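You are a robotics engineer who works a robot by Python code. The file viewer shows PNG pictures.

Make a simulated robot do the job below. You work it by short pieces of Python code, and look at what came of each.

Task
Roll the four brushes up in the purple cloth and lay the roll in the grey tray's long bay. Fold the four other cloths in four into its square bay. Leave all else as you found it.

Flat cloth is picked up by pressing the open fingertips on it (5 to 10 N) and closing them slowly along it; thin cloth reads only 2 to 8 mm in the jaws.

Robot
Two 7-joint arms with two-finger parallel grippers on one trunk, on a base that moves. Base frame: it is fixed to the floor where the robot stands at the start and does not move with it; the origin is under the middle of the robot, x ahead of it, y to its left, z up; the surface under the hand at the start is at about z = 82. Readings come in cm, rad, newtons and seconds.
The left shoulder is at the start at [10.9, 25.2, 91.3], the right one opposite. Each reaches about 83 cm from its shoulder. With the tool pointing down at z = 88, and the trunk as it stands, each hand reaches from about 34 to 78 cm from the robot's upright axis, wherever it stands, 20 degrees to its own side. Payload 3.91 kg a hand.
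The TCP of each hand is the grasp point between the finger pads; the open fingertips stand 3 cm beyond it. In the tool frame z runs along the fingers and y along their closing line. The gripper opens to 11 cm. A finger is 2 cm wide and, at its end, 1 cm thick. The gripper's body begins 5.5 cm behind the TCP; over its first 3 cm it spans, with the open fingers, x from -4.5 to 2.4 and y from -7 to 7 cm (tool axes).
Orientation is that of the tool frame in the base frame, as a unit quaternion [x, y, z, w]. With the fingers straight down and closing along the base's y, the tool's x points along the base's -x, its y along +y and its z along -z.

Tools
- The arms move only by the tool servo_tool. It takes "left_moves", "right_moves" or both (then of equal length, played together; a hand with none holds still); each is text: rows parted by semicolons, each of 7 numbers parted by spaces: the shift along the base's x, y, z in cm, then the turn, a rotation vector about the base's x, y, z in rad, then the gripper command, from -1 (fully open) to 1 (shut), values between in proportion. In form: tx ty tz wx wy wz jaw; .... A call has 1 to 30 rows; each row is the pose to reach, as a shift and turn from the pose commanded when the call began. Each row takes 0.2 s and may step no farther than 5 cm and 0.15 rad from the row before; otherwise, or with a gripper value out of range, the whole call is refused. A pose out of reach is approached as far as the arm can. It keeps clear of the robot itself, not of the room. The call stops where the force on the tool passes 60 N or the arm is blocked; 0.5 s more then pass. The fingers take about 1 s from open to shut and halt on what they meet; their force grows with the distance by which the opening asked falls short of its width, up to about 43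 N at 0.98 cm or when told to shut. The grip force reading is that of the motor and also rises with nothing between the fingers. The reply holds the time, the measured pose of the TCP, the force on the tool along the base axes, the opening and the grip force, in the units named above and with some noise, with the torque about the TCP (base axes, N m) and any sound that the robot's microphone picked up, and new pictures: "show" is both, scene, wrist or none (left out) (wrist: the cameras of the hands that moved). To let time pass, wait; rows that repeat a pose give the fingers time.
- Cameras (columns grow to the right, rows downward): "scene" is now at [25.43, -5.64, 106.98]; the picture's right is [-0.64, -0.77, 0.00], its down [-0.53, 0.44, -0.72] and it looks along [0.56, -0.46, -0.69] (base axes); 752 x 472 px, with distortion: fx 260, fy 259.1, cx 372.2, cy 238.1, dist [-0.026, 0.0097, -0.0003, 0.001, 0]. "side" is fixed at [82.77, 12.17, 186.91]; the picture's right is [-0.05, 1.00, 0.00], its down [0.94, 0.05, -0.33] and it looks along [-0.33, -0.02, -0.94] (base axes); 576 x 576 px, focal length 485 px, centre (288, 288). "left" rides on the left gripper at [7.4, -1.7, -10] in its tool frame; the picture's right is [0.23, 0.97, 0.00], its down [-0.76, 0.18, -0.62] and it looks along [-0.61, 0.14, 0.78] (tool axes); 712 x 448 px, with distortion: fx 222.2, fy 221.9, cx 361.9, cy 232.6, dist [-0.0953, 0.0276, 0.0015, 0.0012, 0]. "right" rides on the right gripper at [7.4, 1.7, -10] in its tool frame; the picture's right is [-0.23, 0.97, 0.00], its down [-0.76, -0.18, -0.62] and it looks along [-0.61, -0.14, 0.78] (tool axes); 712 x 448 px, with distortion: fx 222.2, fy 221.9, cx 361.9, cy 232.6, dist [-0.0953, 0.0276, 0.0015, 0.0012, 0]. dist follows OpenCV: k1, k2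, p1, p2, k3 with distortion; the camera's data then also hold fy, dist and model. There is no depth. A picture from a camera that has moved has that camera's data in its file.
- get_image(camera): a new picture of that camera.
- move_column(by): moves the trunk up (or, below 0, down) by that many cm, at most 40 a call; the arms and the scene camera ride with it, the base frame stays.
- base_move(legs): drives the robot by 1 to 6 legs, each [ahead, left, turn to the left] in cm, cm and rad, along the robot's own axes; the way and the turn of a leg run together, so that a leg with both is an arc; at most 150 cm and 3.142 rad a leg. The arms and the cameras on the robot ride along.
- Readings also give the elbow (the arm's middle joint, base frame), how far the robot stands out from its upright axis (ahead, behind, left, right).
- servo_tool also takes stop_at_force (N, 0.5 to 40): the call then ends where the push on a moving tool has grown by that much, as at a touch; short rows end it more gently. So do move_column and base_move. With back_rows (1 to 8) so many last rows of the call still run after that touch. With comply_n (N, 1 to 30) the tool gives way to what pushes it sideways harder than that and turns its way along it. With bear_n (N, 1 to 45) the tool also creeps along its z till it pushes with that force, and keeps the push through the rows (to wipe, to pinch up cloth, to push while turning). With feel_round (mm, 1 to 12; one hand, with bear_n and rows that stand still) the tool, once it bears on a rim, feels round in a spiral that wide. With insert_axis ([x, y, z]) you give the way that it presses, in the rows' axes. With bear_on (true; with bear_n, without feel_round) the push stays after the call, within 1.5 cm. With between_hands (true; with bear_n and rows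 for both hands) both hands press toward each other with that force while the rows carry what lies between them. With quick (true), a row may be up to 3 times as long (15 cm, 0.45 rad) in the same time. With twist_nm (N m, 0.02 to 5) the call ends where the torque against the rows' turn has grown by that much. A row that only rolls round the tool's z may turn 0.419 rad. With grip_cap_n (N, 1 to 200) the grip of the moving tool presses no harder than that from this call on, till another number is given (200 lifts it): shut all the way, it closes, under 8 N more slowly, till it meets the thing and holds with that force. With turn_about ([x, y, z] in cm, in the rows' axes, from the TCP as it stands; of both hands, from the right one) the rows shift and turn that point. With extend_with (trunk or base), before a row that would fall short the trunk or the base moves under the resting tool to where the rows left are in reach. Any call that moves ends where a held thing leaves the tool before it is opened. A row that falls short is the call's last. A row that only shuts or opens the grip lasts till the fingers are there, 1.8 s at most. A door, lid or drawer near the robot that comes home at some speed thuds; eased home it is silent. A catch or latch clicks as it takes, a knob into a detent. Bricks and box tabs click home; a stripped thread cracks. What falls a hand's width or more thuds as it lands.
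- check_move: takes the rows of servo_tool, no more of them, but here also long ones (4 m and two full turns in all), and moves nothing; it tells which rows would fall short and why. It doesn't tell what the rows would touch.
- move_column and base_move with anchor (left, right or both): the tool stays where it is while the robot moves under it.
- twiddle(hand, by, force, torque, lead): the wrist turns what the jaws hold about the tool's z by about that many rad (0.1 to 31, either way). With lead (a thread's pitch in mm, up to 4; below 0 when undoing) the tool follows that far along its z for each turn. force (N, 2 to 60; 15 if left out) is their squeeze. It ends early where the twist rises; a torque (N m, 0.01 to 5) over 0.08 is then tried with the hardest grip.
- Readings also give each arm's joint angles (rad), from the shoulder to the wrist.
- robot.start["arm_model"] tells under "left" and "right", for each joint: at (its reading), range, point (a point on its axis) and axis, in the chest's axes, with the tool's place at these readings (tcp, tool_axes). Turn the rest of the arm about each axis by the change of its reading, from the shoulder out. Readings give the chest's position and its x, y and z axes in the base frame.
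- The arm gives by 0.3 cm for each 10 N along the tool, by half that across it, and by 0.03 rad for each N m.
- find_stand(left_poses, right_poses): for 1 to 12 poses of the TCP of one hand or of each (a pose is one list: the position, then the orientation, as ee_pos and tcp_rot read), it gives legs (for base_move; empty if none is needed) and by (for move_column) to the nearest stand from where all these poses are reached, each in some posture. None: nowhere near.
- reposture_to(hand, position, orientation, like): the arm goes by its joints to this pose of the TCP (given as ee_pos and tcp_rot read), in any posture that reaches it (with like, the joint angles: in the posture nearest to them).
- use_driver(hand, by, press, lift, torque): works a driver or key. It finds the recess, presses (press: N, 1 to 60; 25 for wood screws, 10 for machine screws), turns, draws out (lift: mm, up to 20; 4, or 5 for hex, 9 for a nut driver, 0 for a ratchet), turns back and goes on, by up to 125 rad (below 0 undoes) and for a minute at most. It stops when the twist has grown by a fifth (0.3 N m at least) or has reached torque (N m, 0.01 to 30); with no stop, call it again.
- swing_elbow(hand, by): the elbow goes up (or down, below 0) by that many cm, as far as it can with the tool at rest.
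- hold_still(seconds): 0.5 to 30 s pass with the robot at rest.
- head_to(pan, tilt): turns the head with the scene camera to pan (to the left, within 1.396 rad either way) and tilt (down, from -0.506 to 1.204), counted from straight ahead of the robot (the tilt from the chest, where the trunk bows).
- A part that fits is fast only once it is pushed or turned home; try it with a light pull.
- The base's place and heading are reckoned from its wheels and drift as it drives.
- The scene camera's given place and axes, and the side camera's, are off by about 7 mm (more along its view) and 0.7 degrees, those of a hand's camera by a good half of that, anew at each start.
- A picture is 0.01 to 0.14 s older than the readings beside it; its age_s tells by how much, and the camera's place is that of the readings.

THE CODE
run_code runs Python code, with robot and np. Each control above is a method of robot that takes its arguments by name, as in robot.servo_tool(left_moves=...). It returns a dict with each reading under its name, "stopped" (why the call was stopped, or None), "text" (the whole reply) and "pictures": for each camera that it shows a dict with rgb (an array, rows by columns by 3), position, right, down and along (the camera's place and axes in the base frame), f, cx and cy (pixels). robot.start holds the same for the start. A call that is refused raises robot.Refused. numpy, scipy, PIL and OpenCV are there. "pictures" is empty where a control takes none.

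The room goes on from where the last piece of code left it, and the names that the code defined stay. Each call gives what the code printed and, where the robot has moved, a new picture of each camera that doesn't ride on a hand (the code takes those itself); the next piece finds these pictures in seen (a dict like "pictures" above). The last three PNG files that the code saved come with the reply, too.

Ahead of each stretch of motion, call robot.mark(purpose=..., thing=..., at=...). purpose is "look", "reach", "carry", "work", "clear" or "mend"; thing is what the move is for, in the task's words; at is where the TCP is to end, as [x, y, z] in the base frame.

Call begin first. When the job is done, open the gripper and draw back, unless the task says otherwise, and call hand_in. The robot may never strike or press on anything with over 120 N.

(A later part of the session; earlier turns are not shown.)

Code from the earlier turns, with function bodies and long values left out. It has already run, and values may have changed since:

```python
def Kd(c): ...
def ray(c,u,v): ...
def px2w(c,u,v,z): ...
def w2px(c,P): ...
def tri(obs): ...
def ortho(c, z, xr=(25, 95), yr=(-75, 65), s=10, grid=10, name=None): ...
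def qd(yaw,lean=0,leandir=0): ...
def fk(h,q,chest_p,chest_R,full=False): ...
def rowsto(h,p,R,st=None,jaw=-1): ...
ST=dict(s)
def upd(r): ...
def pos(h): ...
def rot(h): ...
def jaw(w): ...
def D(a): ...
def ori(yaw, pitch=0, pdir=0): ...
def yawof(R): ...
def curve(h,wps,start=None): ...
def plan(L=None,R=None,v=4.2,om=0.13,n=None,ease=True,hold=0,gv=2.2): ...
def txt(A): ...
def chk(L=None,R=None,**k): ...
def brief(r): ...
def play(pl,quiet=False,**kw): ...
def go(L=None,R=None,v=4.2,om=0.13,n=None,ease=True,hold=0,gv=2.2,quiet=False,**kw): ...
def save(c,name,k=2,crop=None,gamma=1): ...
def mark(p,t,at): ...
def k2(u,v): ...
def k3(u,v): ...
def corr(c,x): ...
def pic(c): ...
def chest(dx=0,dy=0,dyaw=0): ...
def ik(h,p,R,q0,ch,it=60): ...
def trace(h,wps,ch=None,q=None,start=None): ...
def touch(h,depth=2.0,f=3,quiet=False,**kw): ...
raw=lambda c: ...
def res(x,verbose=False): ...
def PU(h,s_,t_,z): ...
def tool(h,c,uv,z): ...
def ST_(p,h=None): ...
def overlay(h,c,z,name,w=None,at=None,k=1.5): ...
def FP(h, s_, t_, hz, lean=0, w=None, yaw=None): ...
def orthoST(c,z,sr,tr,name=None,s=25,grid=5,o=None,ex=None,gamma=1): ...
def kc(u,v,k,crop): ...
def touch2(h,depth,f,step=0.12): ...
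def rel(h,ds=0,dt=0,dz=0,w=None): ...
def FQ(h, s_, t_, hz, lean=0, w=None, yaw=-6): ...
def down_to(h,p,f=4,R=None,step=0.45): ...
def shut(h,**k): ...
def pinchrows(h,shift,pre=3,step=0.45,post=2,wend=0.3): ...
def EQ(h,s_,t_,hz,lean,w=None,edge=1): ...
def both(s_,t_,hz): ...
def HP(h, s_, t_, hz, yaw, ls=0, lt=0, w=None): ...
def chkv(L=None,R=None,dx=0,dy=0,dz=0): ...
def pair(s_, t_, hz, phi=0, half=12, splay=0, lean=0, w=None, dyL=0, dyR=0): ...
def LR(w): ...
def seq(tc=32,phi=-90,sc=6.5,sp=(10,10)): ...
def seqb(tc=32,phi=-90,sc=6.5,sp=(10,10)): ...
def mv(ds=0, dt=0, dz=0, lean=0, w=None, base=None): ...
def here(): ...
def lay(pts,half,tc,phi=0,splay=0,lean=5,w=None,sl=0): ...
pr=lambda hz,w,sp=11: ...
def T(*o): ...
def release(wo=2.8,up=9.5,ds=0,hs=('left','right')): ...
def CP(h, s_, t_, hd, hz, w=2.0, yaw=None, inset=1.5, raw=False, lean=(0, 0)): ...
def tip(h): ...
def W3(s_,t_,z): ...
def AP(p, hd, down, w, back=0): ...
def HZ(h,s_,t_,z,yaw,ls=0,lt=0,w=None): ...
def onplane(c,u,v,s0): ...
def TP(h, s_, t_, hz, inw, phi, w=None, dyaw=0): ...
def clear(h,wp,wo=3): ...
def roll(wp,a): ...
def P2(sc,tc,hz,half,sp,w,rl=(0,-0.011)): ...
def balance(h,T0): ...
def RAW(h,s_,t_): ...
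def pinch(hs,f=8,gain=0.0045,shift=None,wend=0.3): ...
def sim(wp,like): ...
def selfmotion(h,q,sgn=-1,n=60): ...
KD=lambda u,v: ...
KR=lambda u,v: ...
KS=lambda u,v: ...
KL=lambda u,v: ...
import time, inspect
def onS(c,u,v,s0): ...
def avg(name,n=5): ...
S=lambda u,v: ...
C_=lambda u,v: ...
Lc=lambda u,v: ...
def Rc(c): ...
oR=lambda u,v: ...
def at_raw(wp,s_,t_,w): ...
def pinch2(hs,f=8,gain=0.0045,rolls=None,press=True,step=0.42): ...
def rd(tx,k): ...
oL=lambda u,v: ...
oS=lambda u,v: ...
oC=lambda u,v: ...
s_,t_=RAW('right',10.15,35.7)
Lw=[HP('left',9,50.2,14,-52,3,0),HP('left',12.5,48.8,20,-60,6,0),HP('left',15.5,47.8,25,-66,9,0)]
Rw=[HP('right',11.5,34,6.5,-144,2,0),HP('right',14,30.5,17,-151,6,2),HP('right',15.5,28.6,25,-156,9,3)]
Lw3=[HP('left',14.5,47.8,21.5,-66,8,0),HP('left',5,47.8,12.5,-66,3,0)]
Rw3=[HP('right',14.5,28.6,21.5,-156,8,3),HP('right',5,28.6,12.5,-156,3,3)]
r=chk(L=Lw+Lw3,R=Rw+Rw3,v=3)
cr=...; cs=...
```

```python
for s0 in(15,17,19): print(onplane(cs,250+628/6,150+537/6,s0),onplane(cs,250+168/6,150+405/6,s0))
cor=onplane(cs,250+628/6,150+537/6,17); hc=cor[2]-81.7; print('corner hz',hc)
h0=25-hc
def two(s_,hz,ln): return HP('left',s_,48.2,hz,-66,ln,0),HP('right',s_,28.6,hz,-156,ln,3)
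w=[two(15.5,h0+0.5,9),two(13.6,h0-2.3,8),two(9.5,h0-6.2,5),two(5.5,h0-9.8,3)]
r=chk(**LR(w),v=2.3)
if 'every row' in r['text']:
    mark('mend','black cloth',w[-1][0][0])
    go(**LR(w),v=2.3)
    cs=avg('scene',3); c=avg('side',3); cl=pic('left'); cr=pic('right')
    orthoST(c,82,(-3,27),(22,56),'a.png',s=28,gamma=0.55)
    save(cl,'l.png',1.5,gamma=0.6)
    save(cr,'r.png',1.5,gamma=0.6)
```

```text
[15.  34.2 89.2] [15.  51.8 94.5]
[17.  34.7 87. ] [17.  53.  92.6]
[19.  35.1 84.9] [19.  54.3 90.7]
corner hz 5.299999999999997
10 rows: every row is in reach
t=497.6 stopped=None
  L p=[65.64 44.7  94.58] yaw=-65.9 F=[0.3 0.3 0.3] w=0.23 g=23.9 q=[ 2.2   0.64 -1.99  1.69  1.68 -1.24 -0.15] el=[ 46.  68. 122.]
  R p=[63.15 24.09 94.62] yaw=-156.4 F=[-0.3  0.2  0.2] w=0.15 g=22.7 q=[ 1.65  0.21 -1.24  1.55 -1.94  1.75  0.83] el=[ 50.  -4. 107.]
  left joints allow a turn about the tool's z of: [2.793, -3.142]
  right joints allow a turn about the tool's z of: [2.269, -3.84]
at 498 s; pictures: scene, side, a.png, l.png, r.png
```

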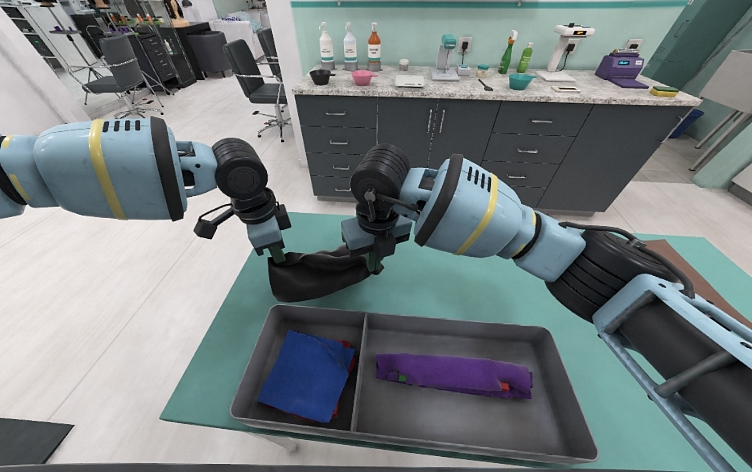

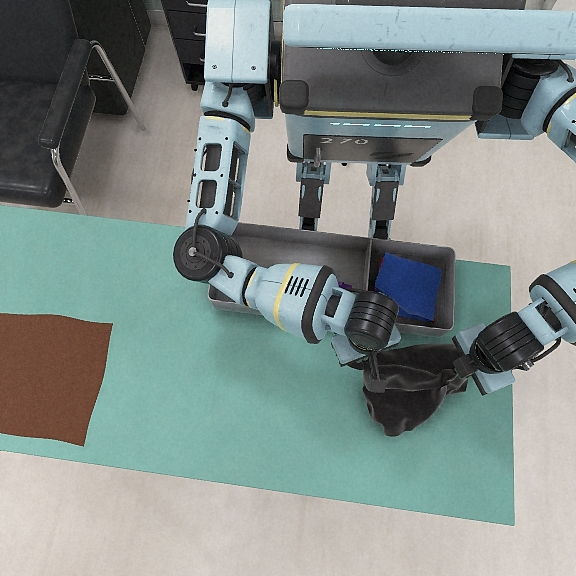

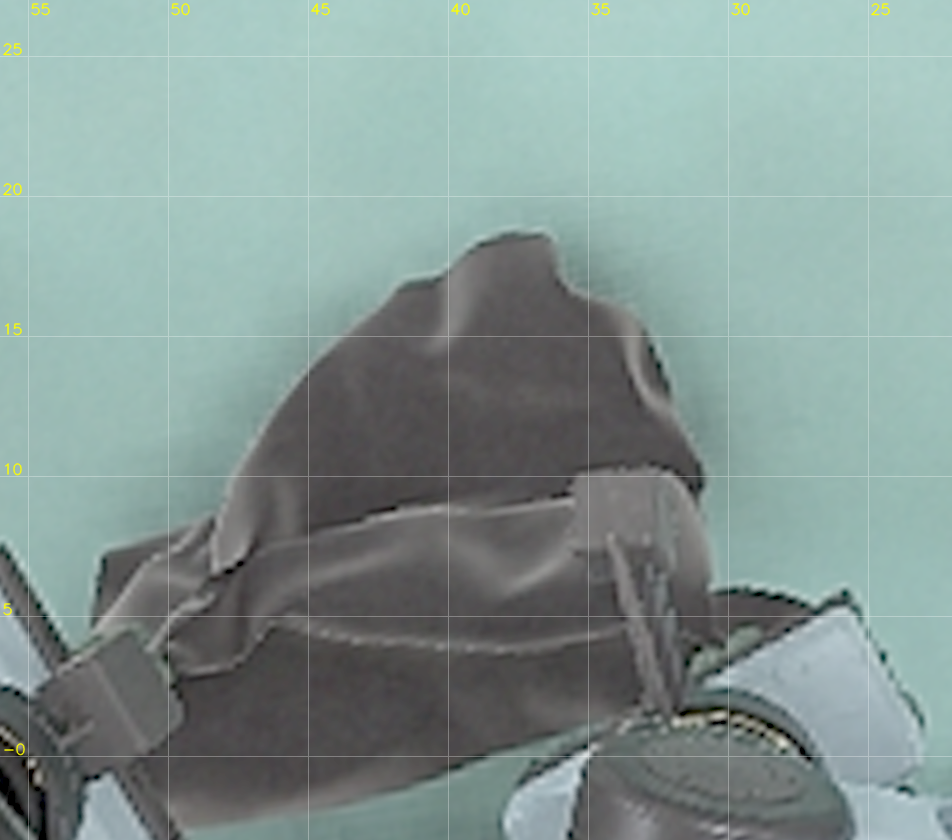

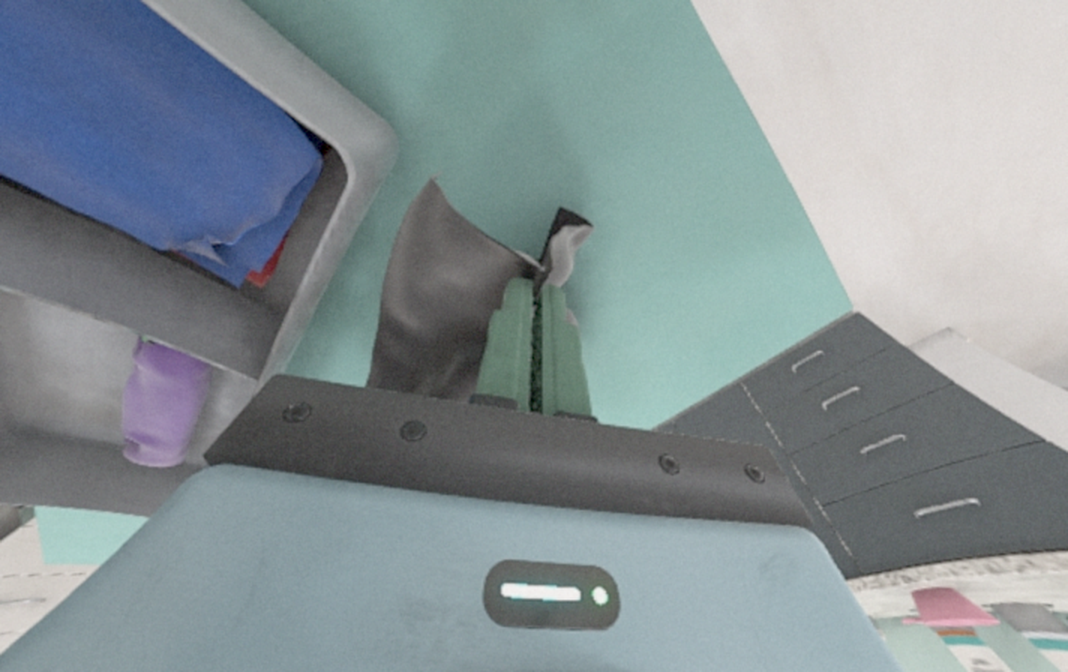

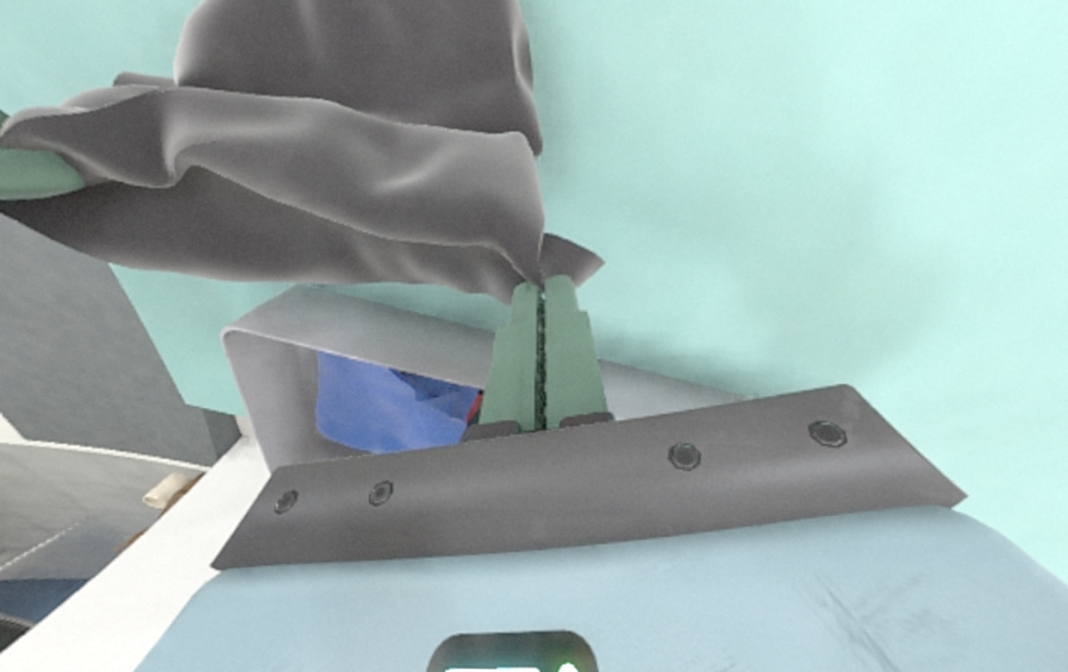

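```python
w=[two(2.2,13.8,2)]
r=chk(**LR(w),v=1.6)
mark('mend','black cloth',w[-1][0][0])
go(**LR(w),v=1.6)
cs=avg('scene',3); c=avg('side',3); cl=pic('left'); cr=pic('right')
orthoST(c,82,(-3,27),(22,56),'a.png',s=28,gamma=0.55)
save(cs,'s.png',7,(260,210,420,330),gamma=0.45)
save(cr,'r.png',1.5,gamma=0.6)
```

```text
5 rows: every row is in reach
t=499.6 stopped=None
  L p=[62.41 44.97 98.45] yaw=-66.1 F=[ 0.   0.  -0.1] w=0.23 g=23.7 q=[ 2.29  0.7  -1.96  1.82  1.73 -1.31 -0.1 ] el=[ 44.  70. 124.]
  R p=[60.03 24.36 98.62] yaw=-155.8 F=[-0.2  0.2 -0.1] w=0.15 g=22.5 q=[ 1.78  0.25 -1.31  1.67 -1.77  1.74  0.95] el=[ 51.  -6. 111.]
  left joints allow a turn about the tool's z of: [2.793, -3.316]
  right joints allow a turn about the tool's z of: [2.094, -3.84]
at 500 s; pictures: scene, side, a.png, s.png, r.png
```

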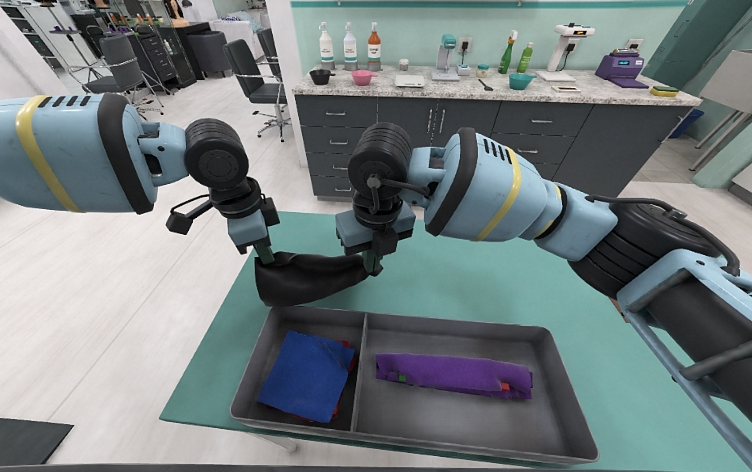

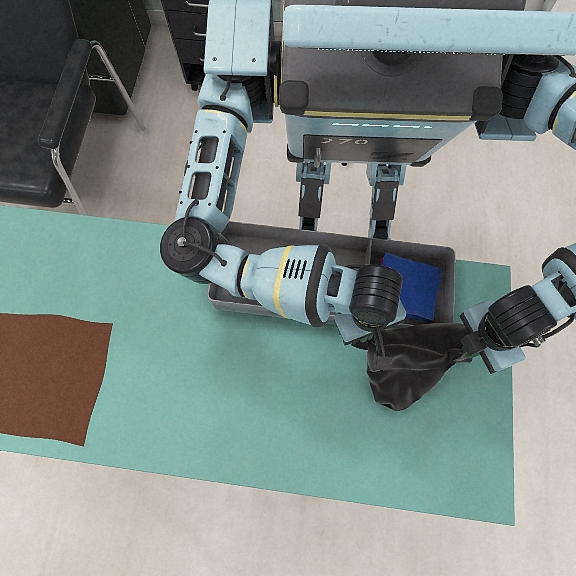

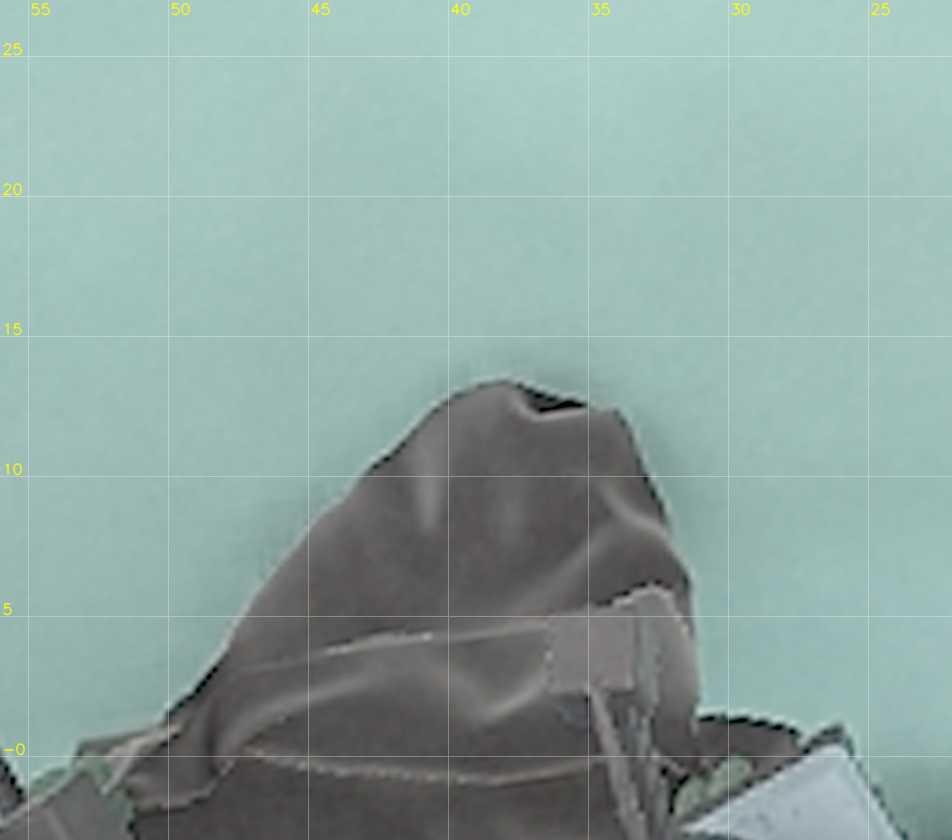

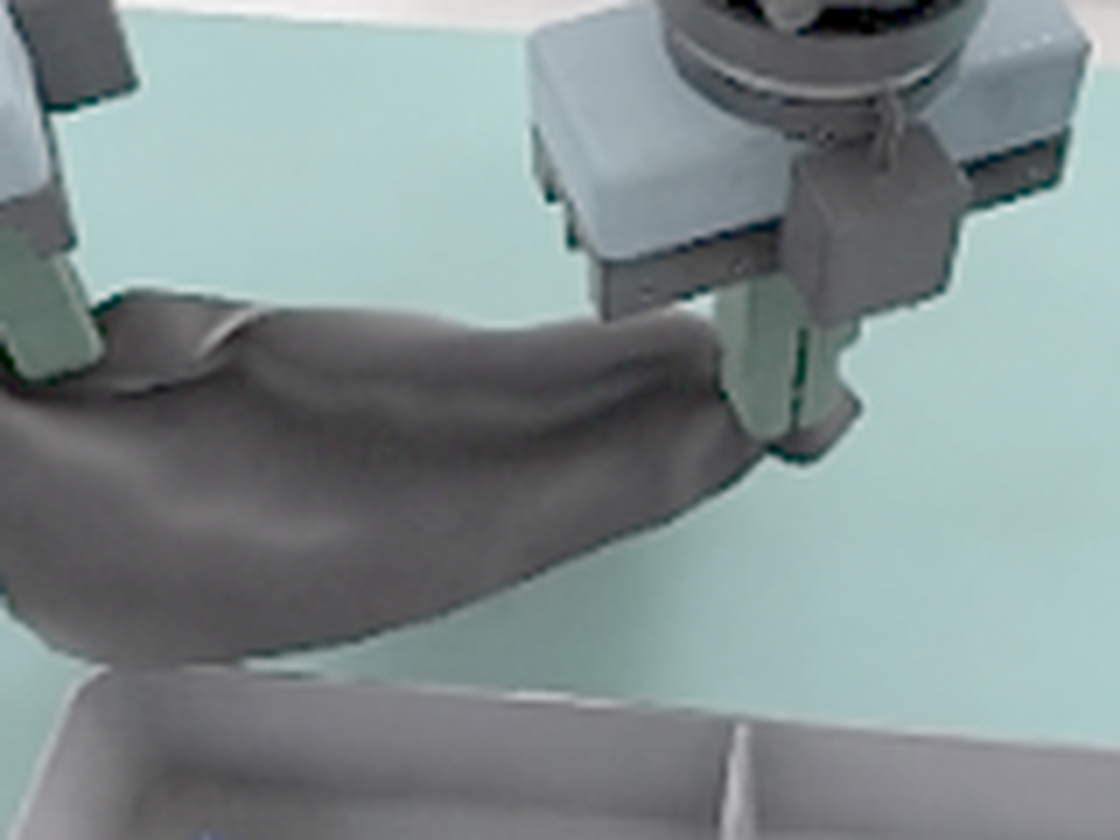

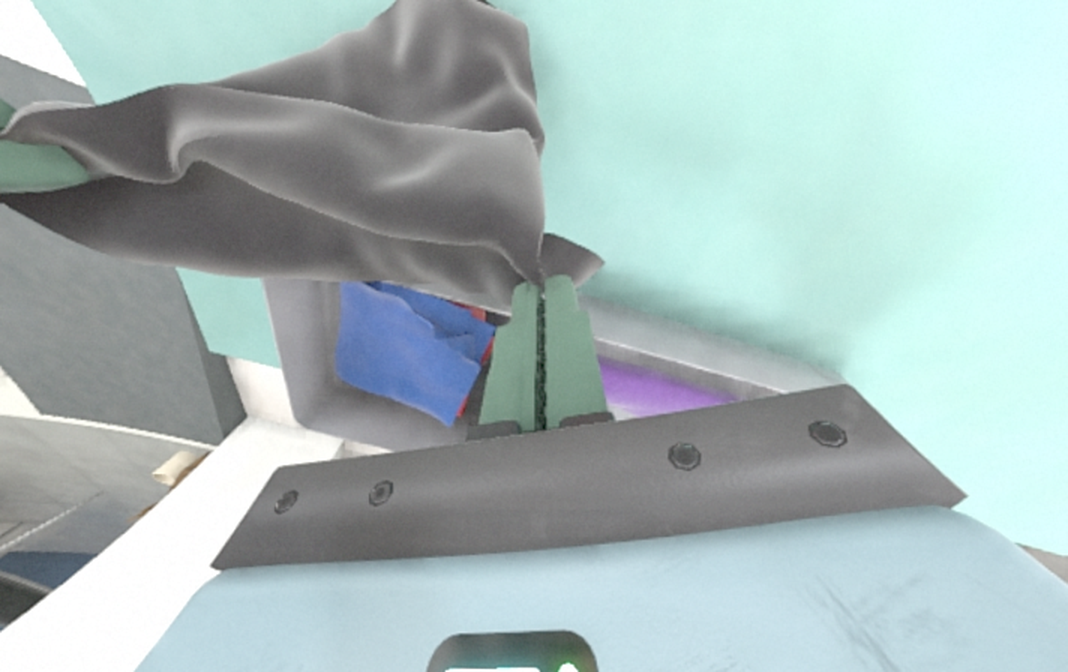

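```python
w=[two(3.5,18,3),two(7.5,18.6,6),two(14,14.3,12),two(20,9.6,19),two(24,6,24)]
r=chk(**LR(w),v=2.6)
if 'every row' in r['text']:
    mark('mend','black cloth',w[-1][0][0])
    go(**LR(w),v=2.6)
    cs=avg('scene',3); c=avg('side',3); cl=pic('left'); cr=pic('right')
    orthoST(c,82,(-3,31),(20,56),'a.png',s=26,gamma=0.55)
    orthoST(cs,82,(-3,31),(20,56),'s.png',s=26,gamma=0.5)
    save(cr,'r.png',1.5,gamma=0.6)
```

```text
13 rows: every row is in reach
t=505.3 stopped=None
  L p=[82.97 42.87 90.37] yaw=-68.4 F=[-0.3 -0.1 -0.6] w=0.23 g=23.6 q=[ 2.01  0.36 -1.96  1.06  1.52 -0.91 -0.37] el=[ 50.  59. 117.]
  R p=[80.55 22.15 90.53] yaw=-154.2 F=[-0.7 -0.6  0. ] w=0.15 g=23.2 q=[ 1.78  0.07 -1.5   0.95 -2.1   1.23  0.54] el=[ 51.   0. 111.]
  left joints allow a turn about the tool's z of: [2.618, -3.316]
  right joints allow a turn about the tool's z of: [2.793, -3.491]
at 505 s; pictures: scene, side, a.png, s.png, r.png
```

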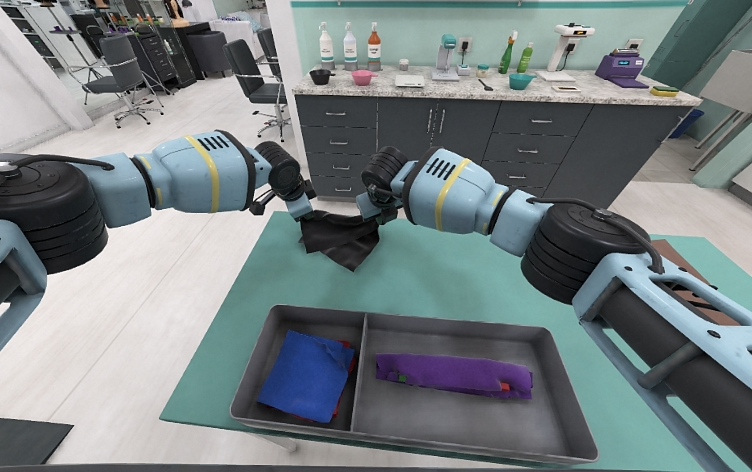

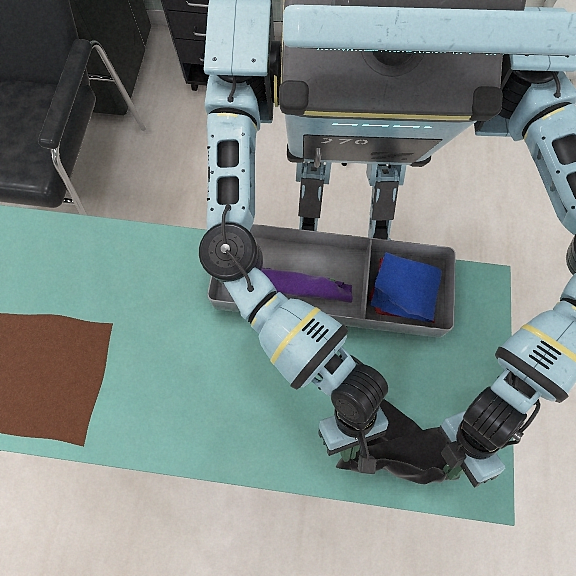

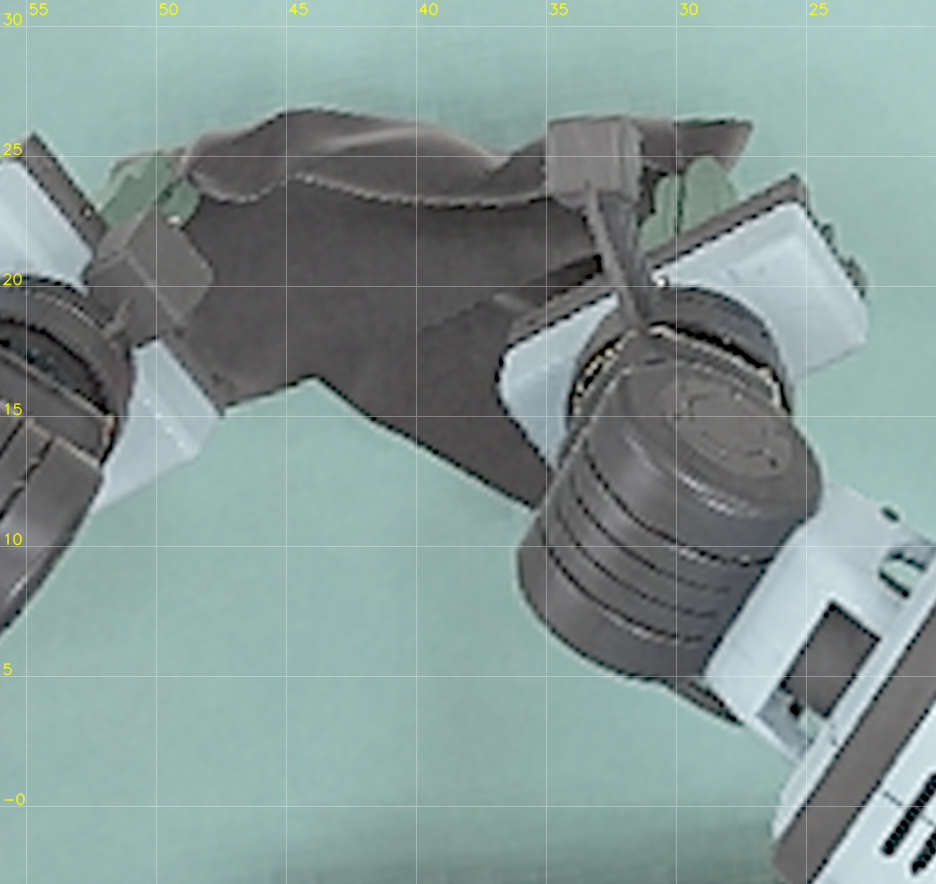

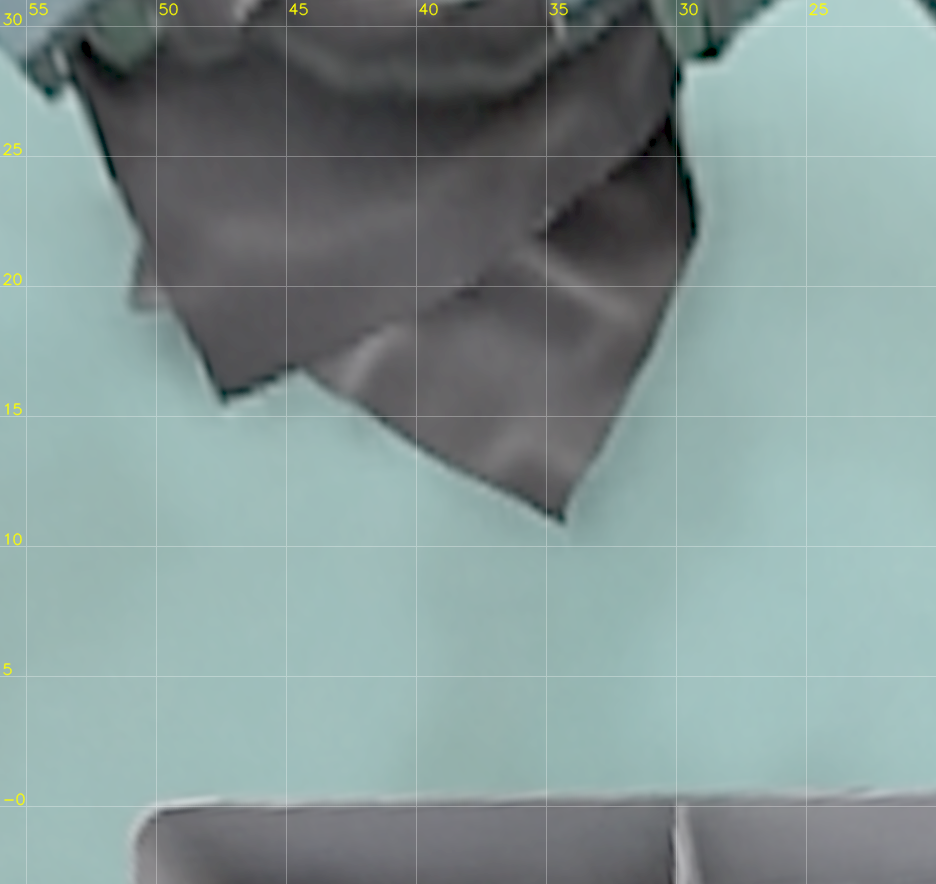

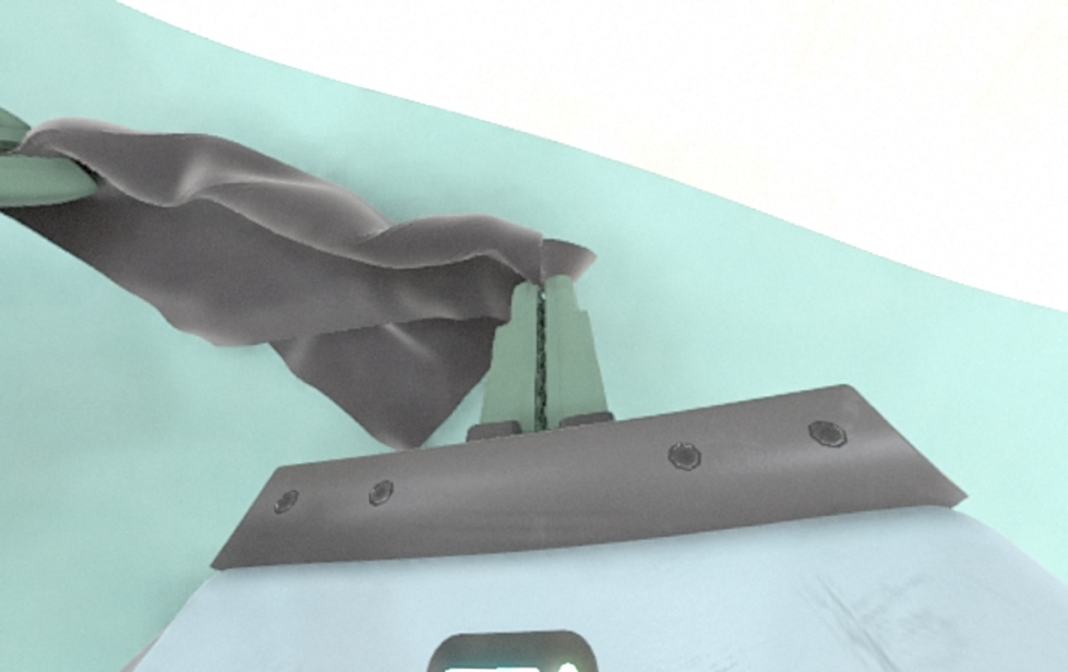

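```python
aL,aR=two(24,6,24)
Lw=[(aL[0],aL[1],2.6),HP('left',22.5,48,8.5,-62,20,0,2.6),HP('left',17.5,42.5,8,-48,8,-2,2.4),HP('left',13.4,36,3,-34,0,0,2.4)]
Rw=[(aR[0],aR[1],None),HP('right',23.6,27.3,5.8,-146,21,4),HP('right',22.5,24.5,5.2,-122,14,8),HP('right',22,23,5,-105,11,10)]
r=chk(L=Lw+[HP('left',13.4,36,0,-34,0,0,2.4)],R=Rw+[Rw[-1]],v=3.3)
if 'every row' in r['text']:
    mark('mend','black cloth',Lw[-1][0])
    go(L=Lw,R=Rw,v=3.3,gv=1.3)
    cl=avg('left',3)
    orthoST(cl,81.9,(4,28),(24,48),'b.png',s=40,gamma=0.55,grid=2)
    save(cl,'l.png',1.5,gamma=0.6)
    print(ST_(tip('left')))
```

```text
12 rows: every row is in reach
t=508.0 stopped=None
  L p=[72.36 31.65 87.58] yaw=-34.0 F=[0.2 0.6 0.5] w=2.32 g=0.1 q=[ 1.97  0.14 -1.94  1.05  1.75 -1.26  0.28] el=[ 51.  52. 116.]
  R p=[78.58 16.48 89.77] yaw=-104.1 F=[-0.7  0.   0.1] w=0.15 g=22.8 q=[ 1.77  0.25 -1.47  1.02 -1.8   1.25 -0.54] el=[ 51.  -5. 111.]
  left joints allow a turn about the tool's z of: [3.142, -2.793]
  right joints allow a turn about the tool's z of: [3.665, -2.443]
[13.28 36.76 84.58]
at 508 s; pictures: scene, side, b.png, l.png
```

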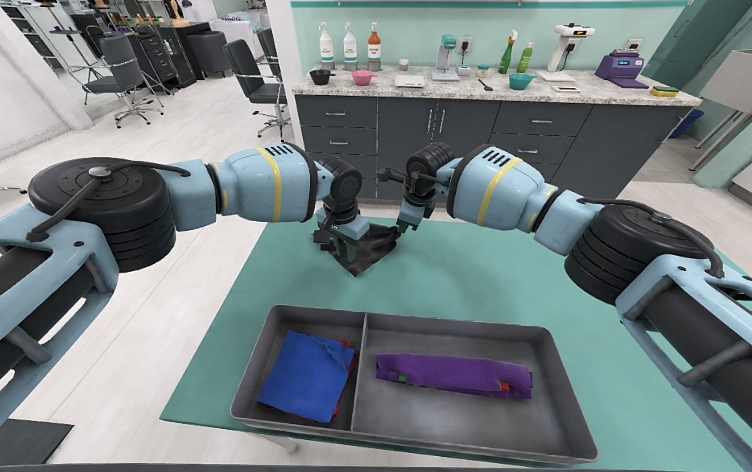

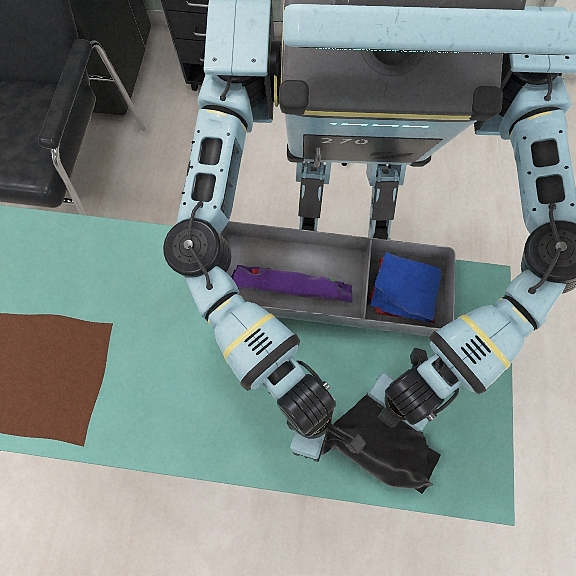

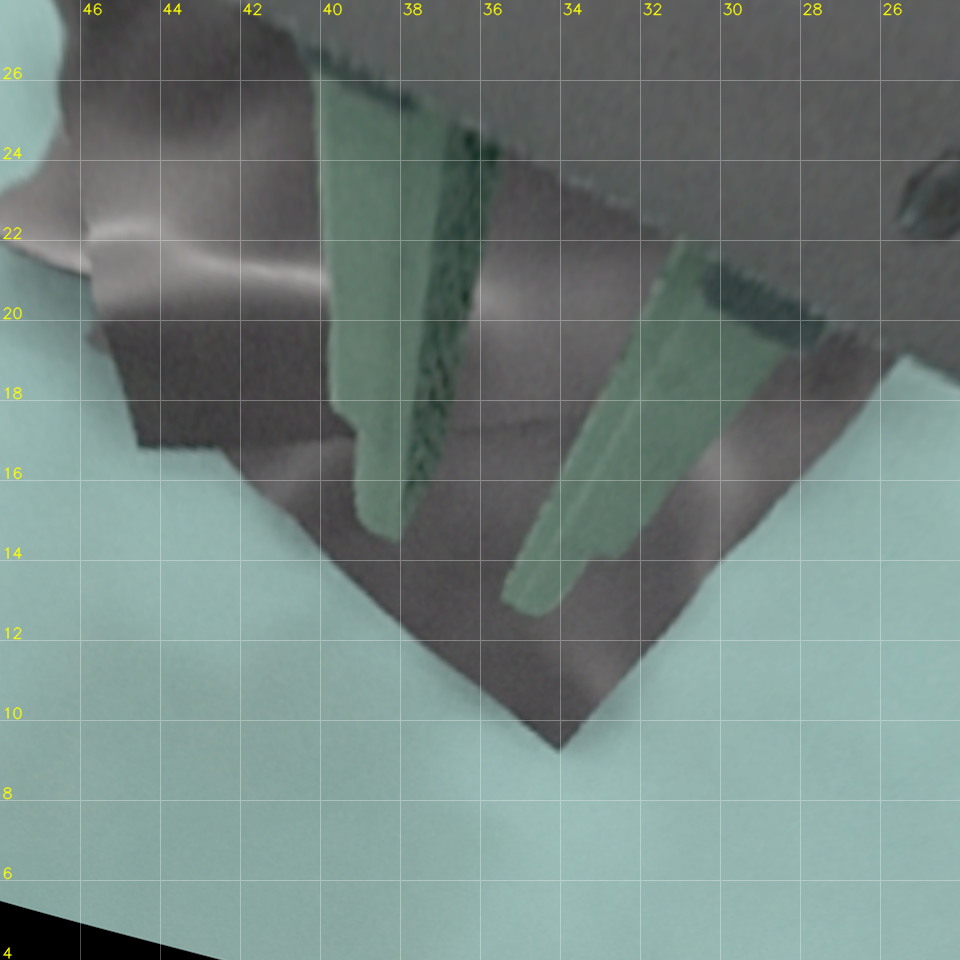

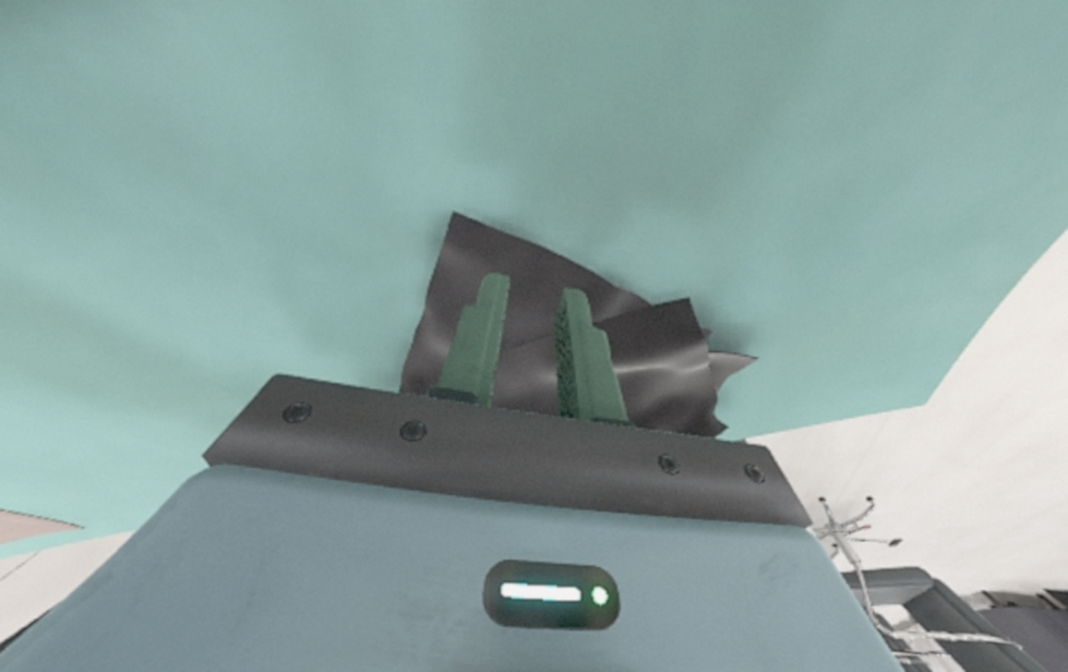

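```python
s_,t_=RAW('left',11.9,35.0)
mark('mend','black cloth',HP('left',s_,t_,0,-46)[0])
go(L=[HP('left',s_,t_,0.7,-46,0,0,2.3)],v=1.6,om=0.09,quiet=True)
pinch2(['left'])
cl=pic('left'); save(cl,'l.png',1.5,gamma=0.6)
print(ST_(tip('left'),'left'),ST_(tip('right'),'right'))
```

```text
left F [-0.9, 1.3, 8.9] load centre 0.6 roll 0.0041
t=516.8 stopped=None
  L p=[70.84 30.04 84.82] yaw=-46.1 F=[-0.8  0.2  8. ] w=0.00 g=6.1 q=[ 1.94  0.12 -1.96  1.08  1.72 -1.2   0.13] el=[ 51.  52. 114.]
  R p=[78.52 16.47 89.8 ] yaw=-104.1 F=[-0.8 -0.1  0.1] w=0.15 g=22.7 q=[ 1.77  0.25 -1.47  1.01 -1.8   1.25 -0.54] el=[ 50.  -5. 111.]
  left_mean force: [-0.78, 0.31, 8.08]
  right_mean force: [-0.64, -0.13, 0.06]
  left joints allow a turn about the tool's z of: [3.142, -2.967]
[12.06 34.18 81.82] [21.92 23.05 86.9 ]
at 517 s; pictures: scene, side, l.png
```

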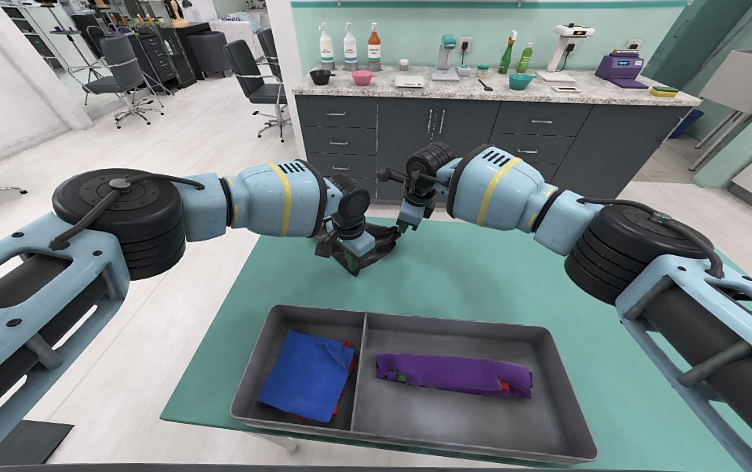

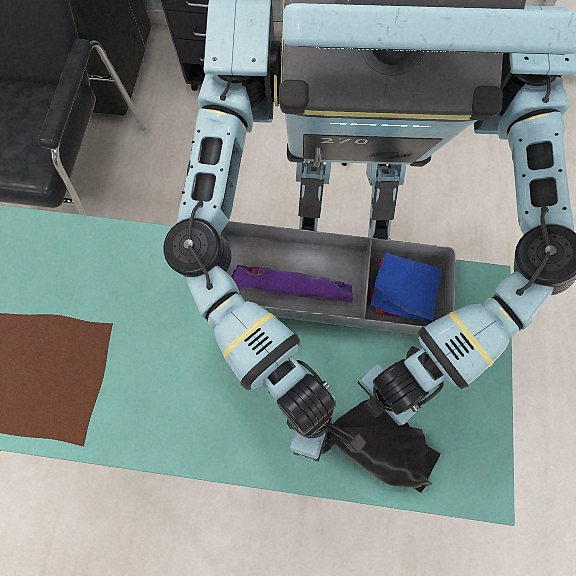

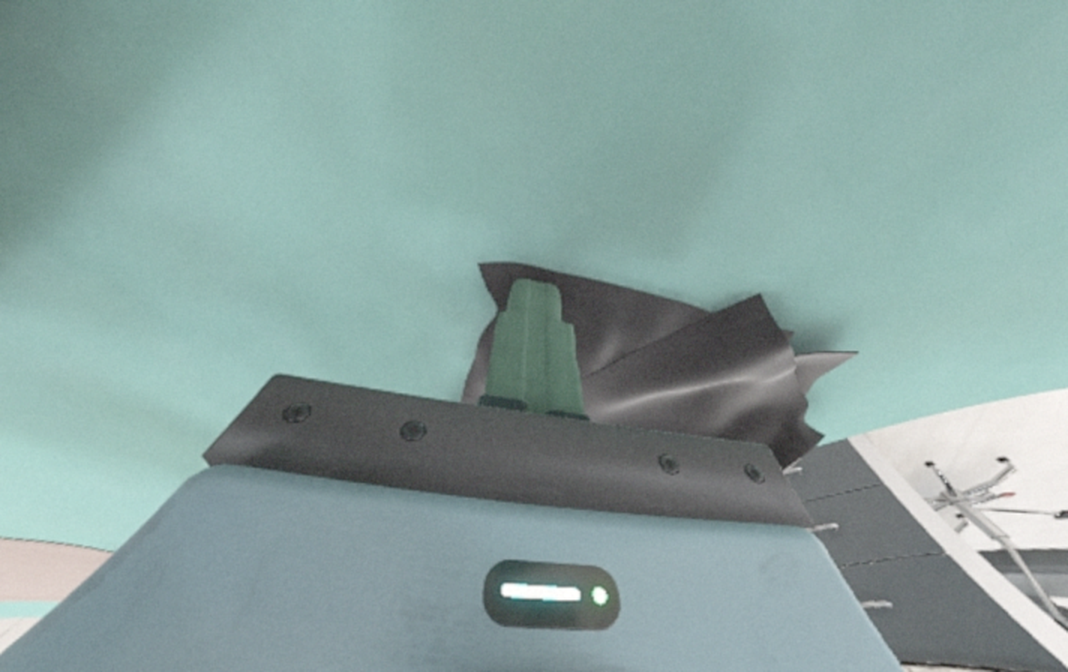

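```python
s_,t_=RAW('left',12.6,35.8)
mark('mend','black cloth',HP('left',s_,t_,0,-46)[0])
go(L=[HP('left',*RAW('left',12.0,35.1),1.3,-46,0,0,0),HP('left',s_,t_,2.0,-46,0,0,4.0)],v=2,gv=1.6,quiet=True)
cl=avg('left',3)
orthoST(cl,81.9,(4,24),(26,46),'b.png',s=46,gamma=0.55,grid=2)
print(ST_(tip('left')),ST['left_grip_width'])
```

```text
[12.55 35.81 83.3 ] 3.99
at 518 s; pictures: scene, side, b.png
```

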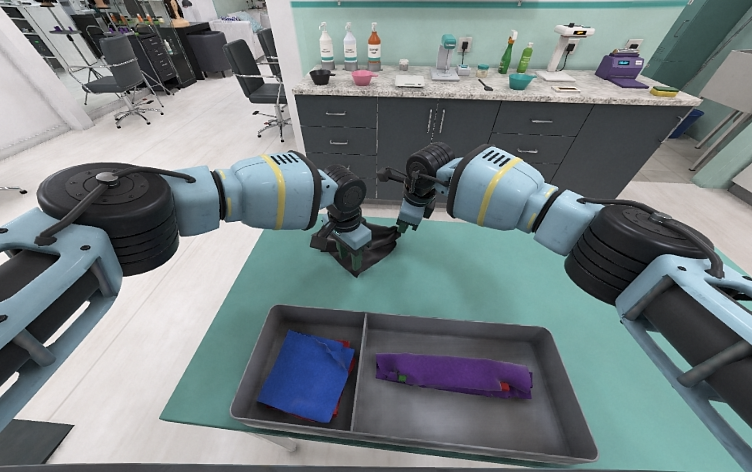

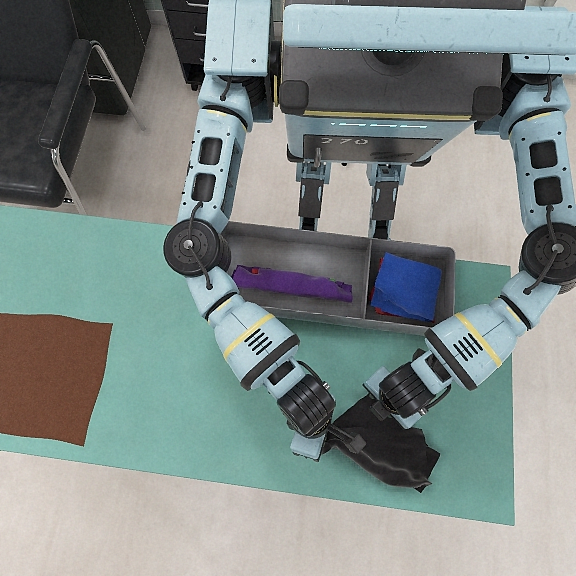

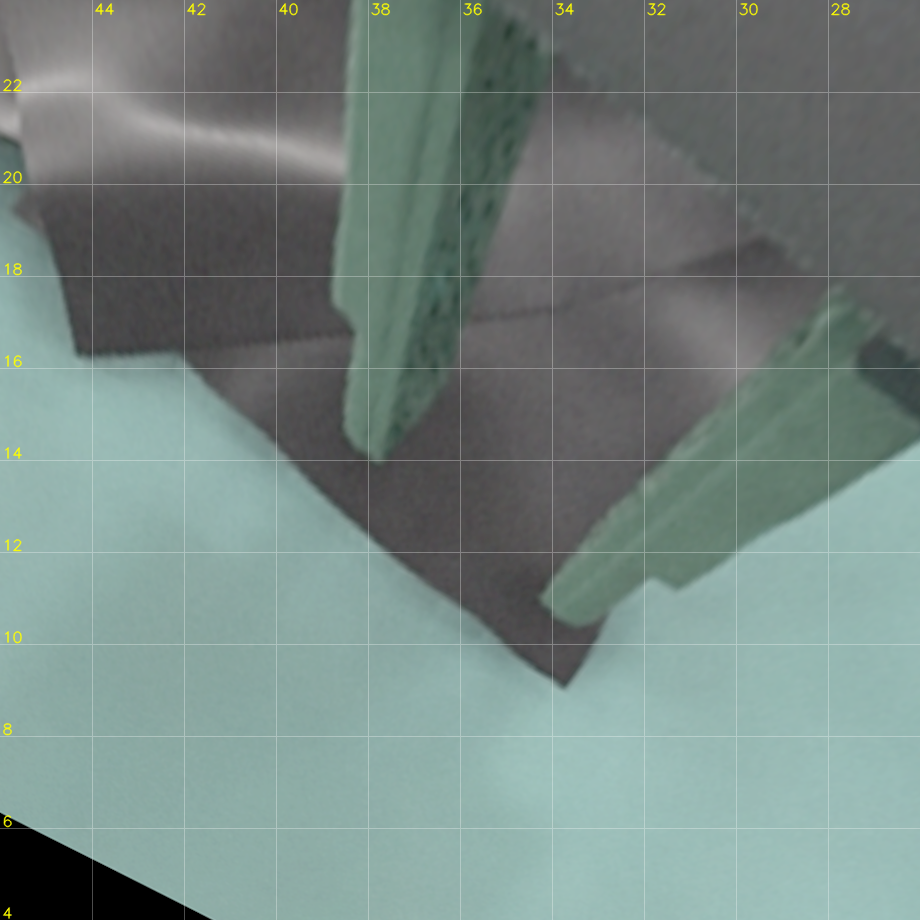

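```python
s_,t_=RAW('left',12.75,35.6)
go(L=[HP('left',s_,t_,0.7,-46,0,0,4.0)],v=1.6,quiet=True)
pinch2(['left'])
cl=pic('left'); save(cl,'l.png',1.5,gamma=0.6)
print(ST_(tip('left'),'left'),ST_(tip('right'),'right'))
```

```text
left F [0.5, 1.5, 9.9] load centre 1.21 roll 0.0054
t=524.1 stopped=None
  L p=[71.73 30.6  84.81] yaw=-45.7 F=[-0.9 -0.3  7. ] w=0.23 g=26.4 q=[ 1.92  0.12 -1.93  1.04  1.71 -1.22  0.1 ] el=[ 51.  51. 114.]
  R p=[78.52 16.47 89.77] yaw=-104.1 F=[-0.7 -0.2  0.1] w=0.15 g=22.7 q=[ 1.77  0.25 -1.47  1.01 -1.8   1.25 -0.54] el=[ 50.  -6. 111.]
  left_mean force: [0.12, 0.46, 7.89]
  right_mean force: [-0.63, -0.19, 0.24]
  left joints allow a turn about the tool's z of: [2.967, -2.967]
[12.9  34.82 81.81] [21.92 23.05 86.87]
at 524 s; pictures: scene, side, l.png
```

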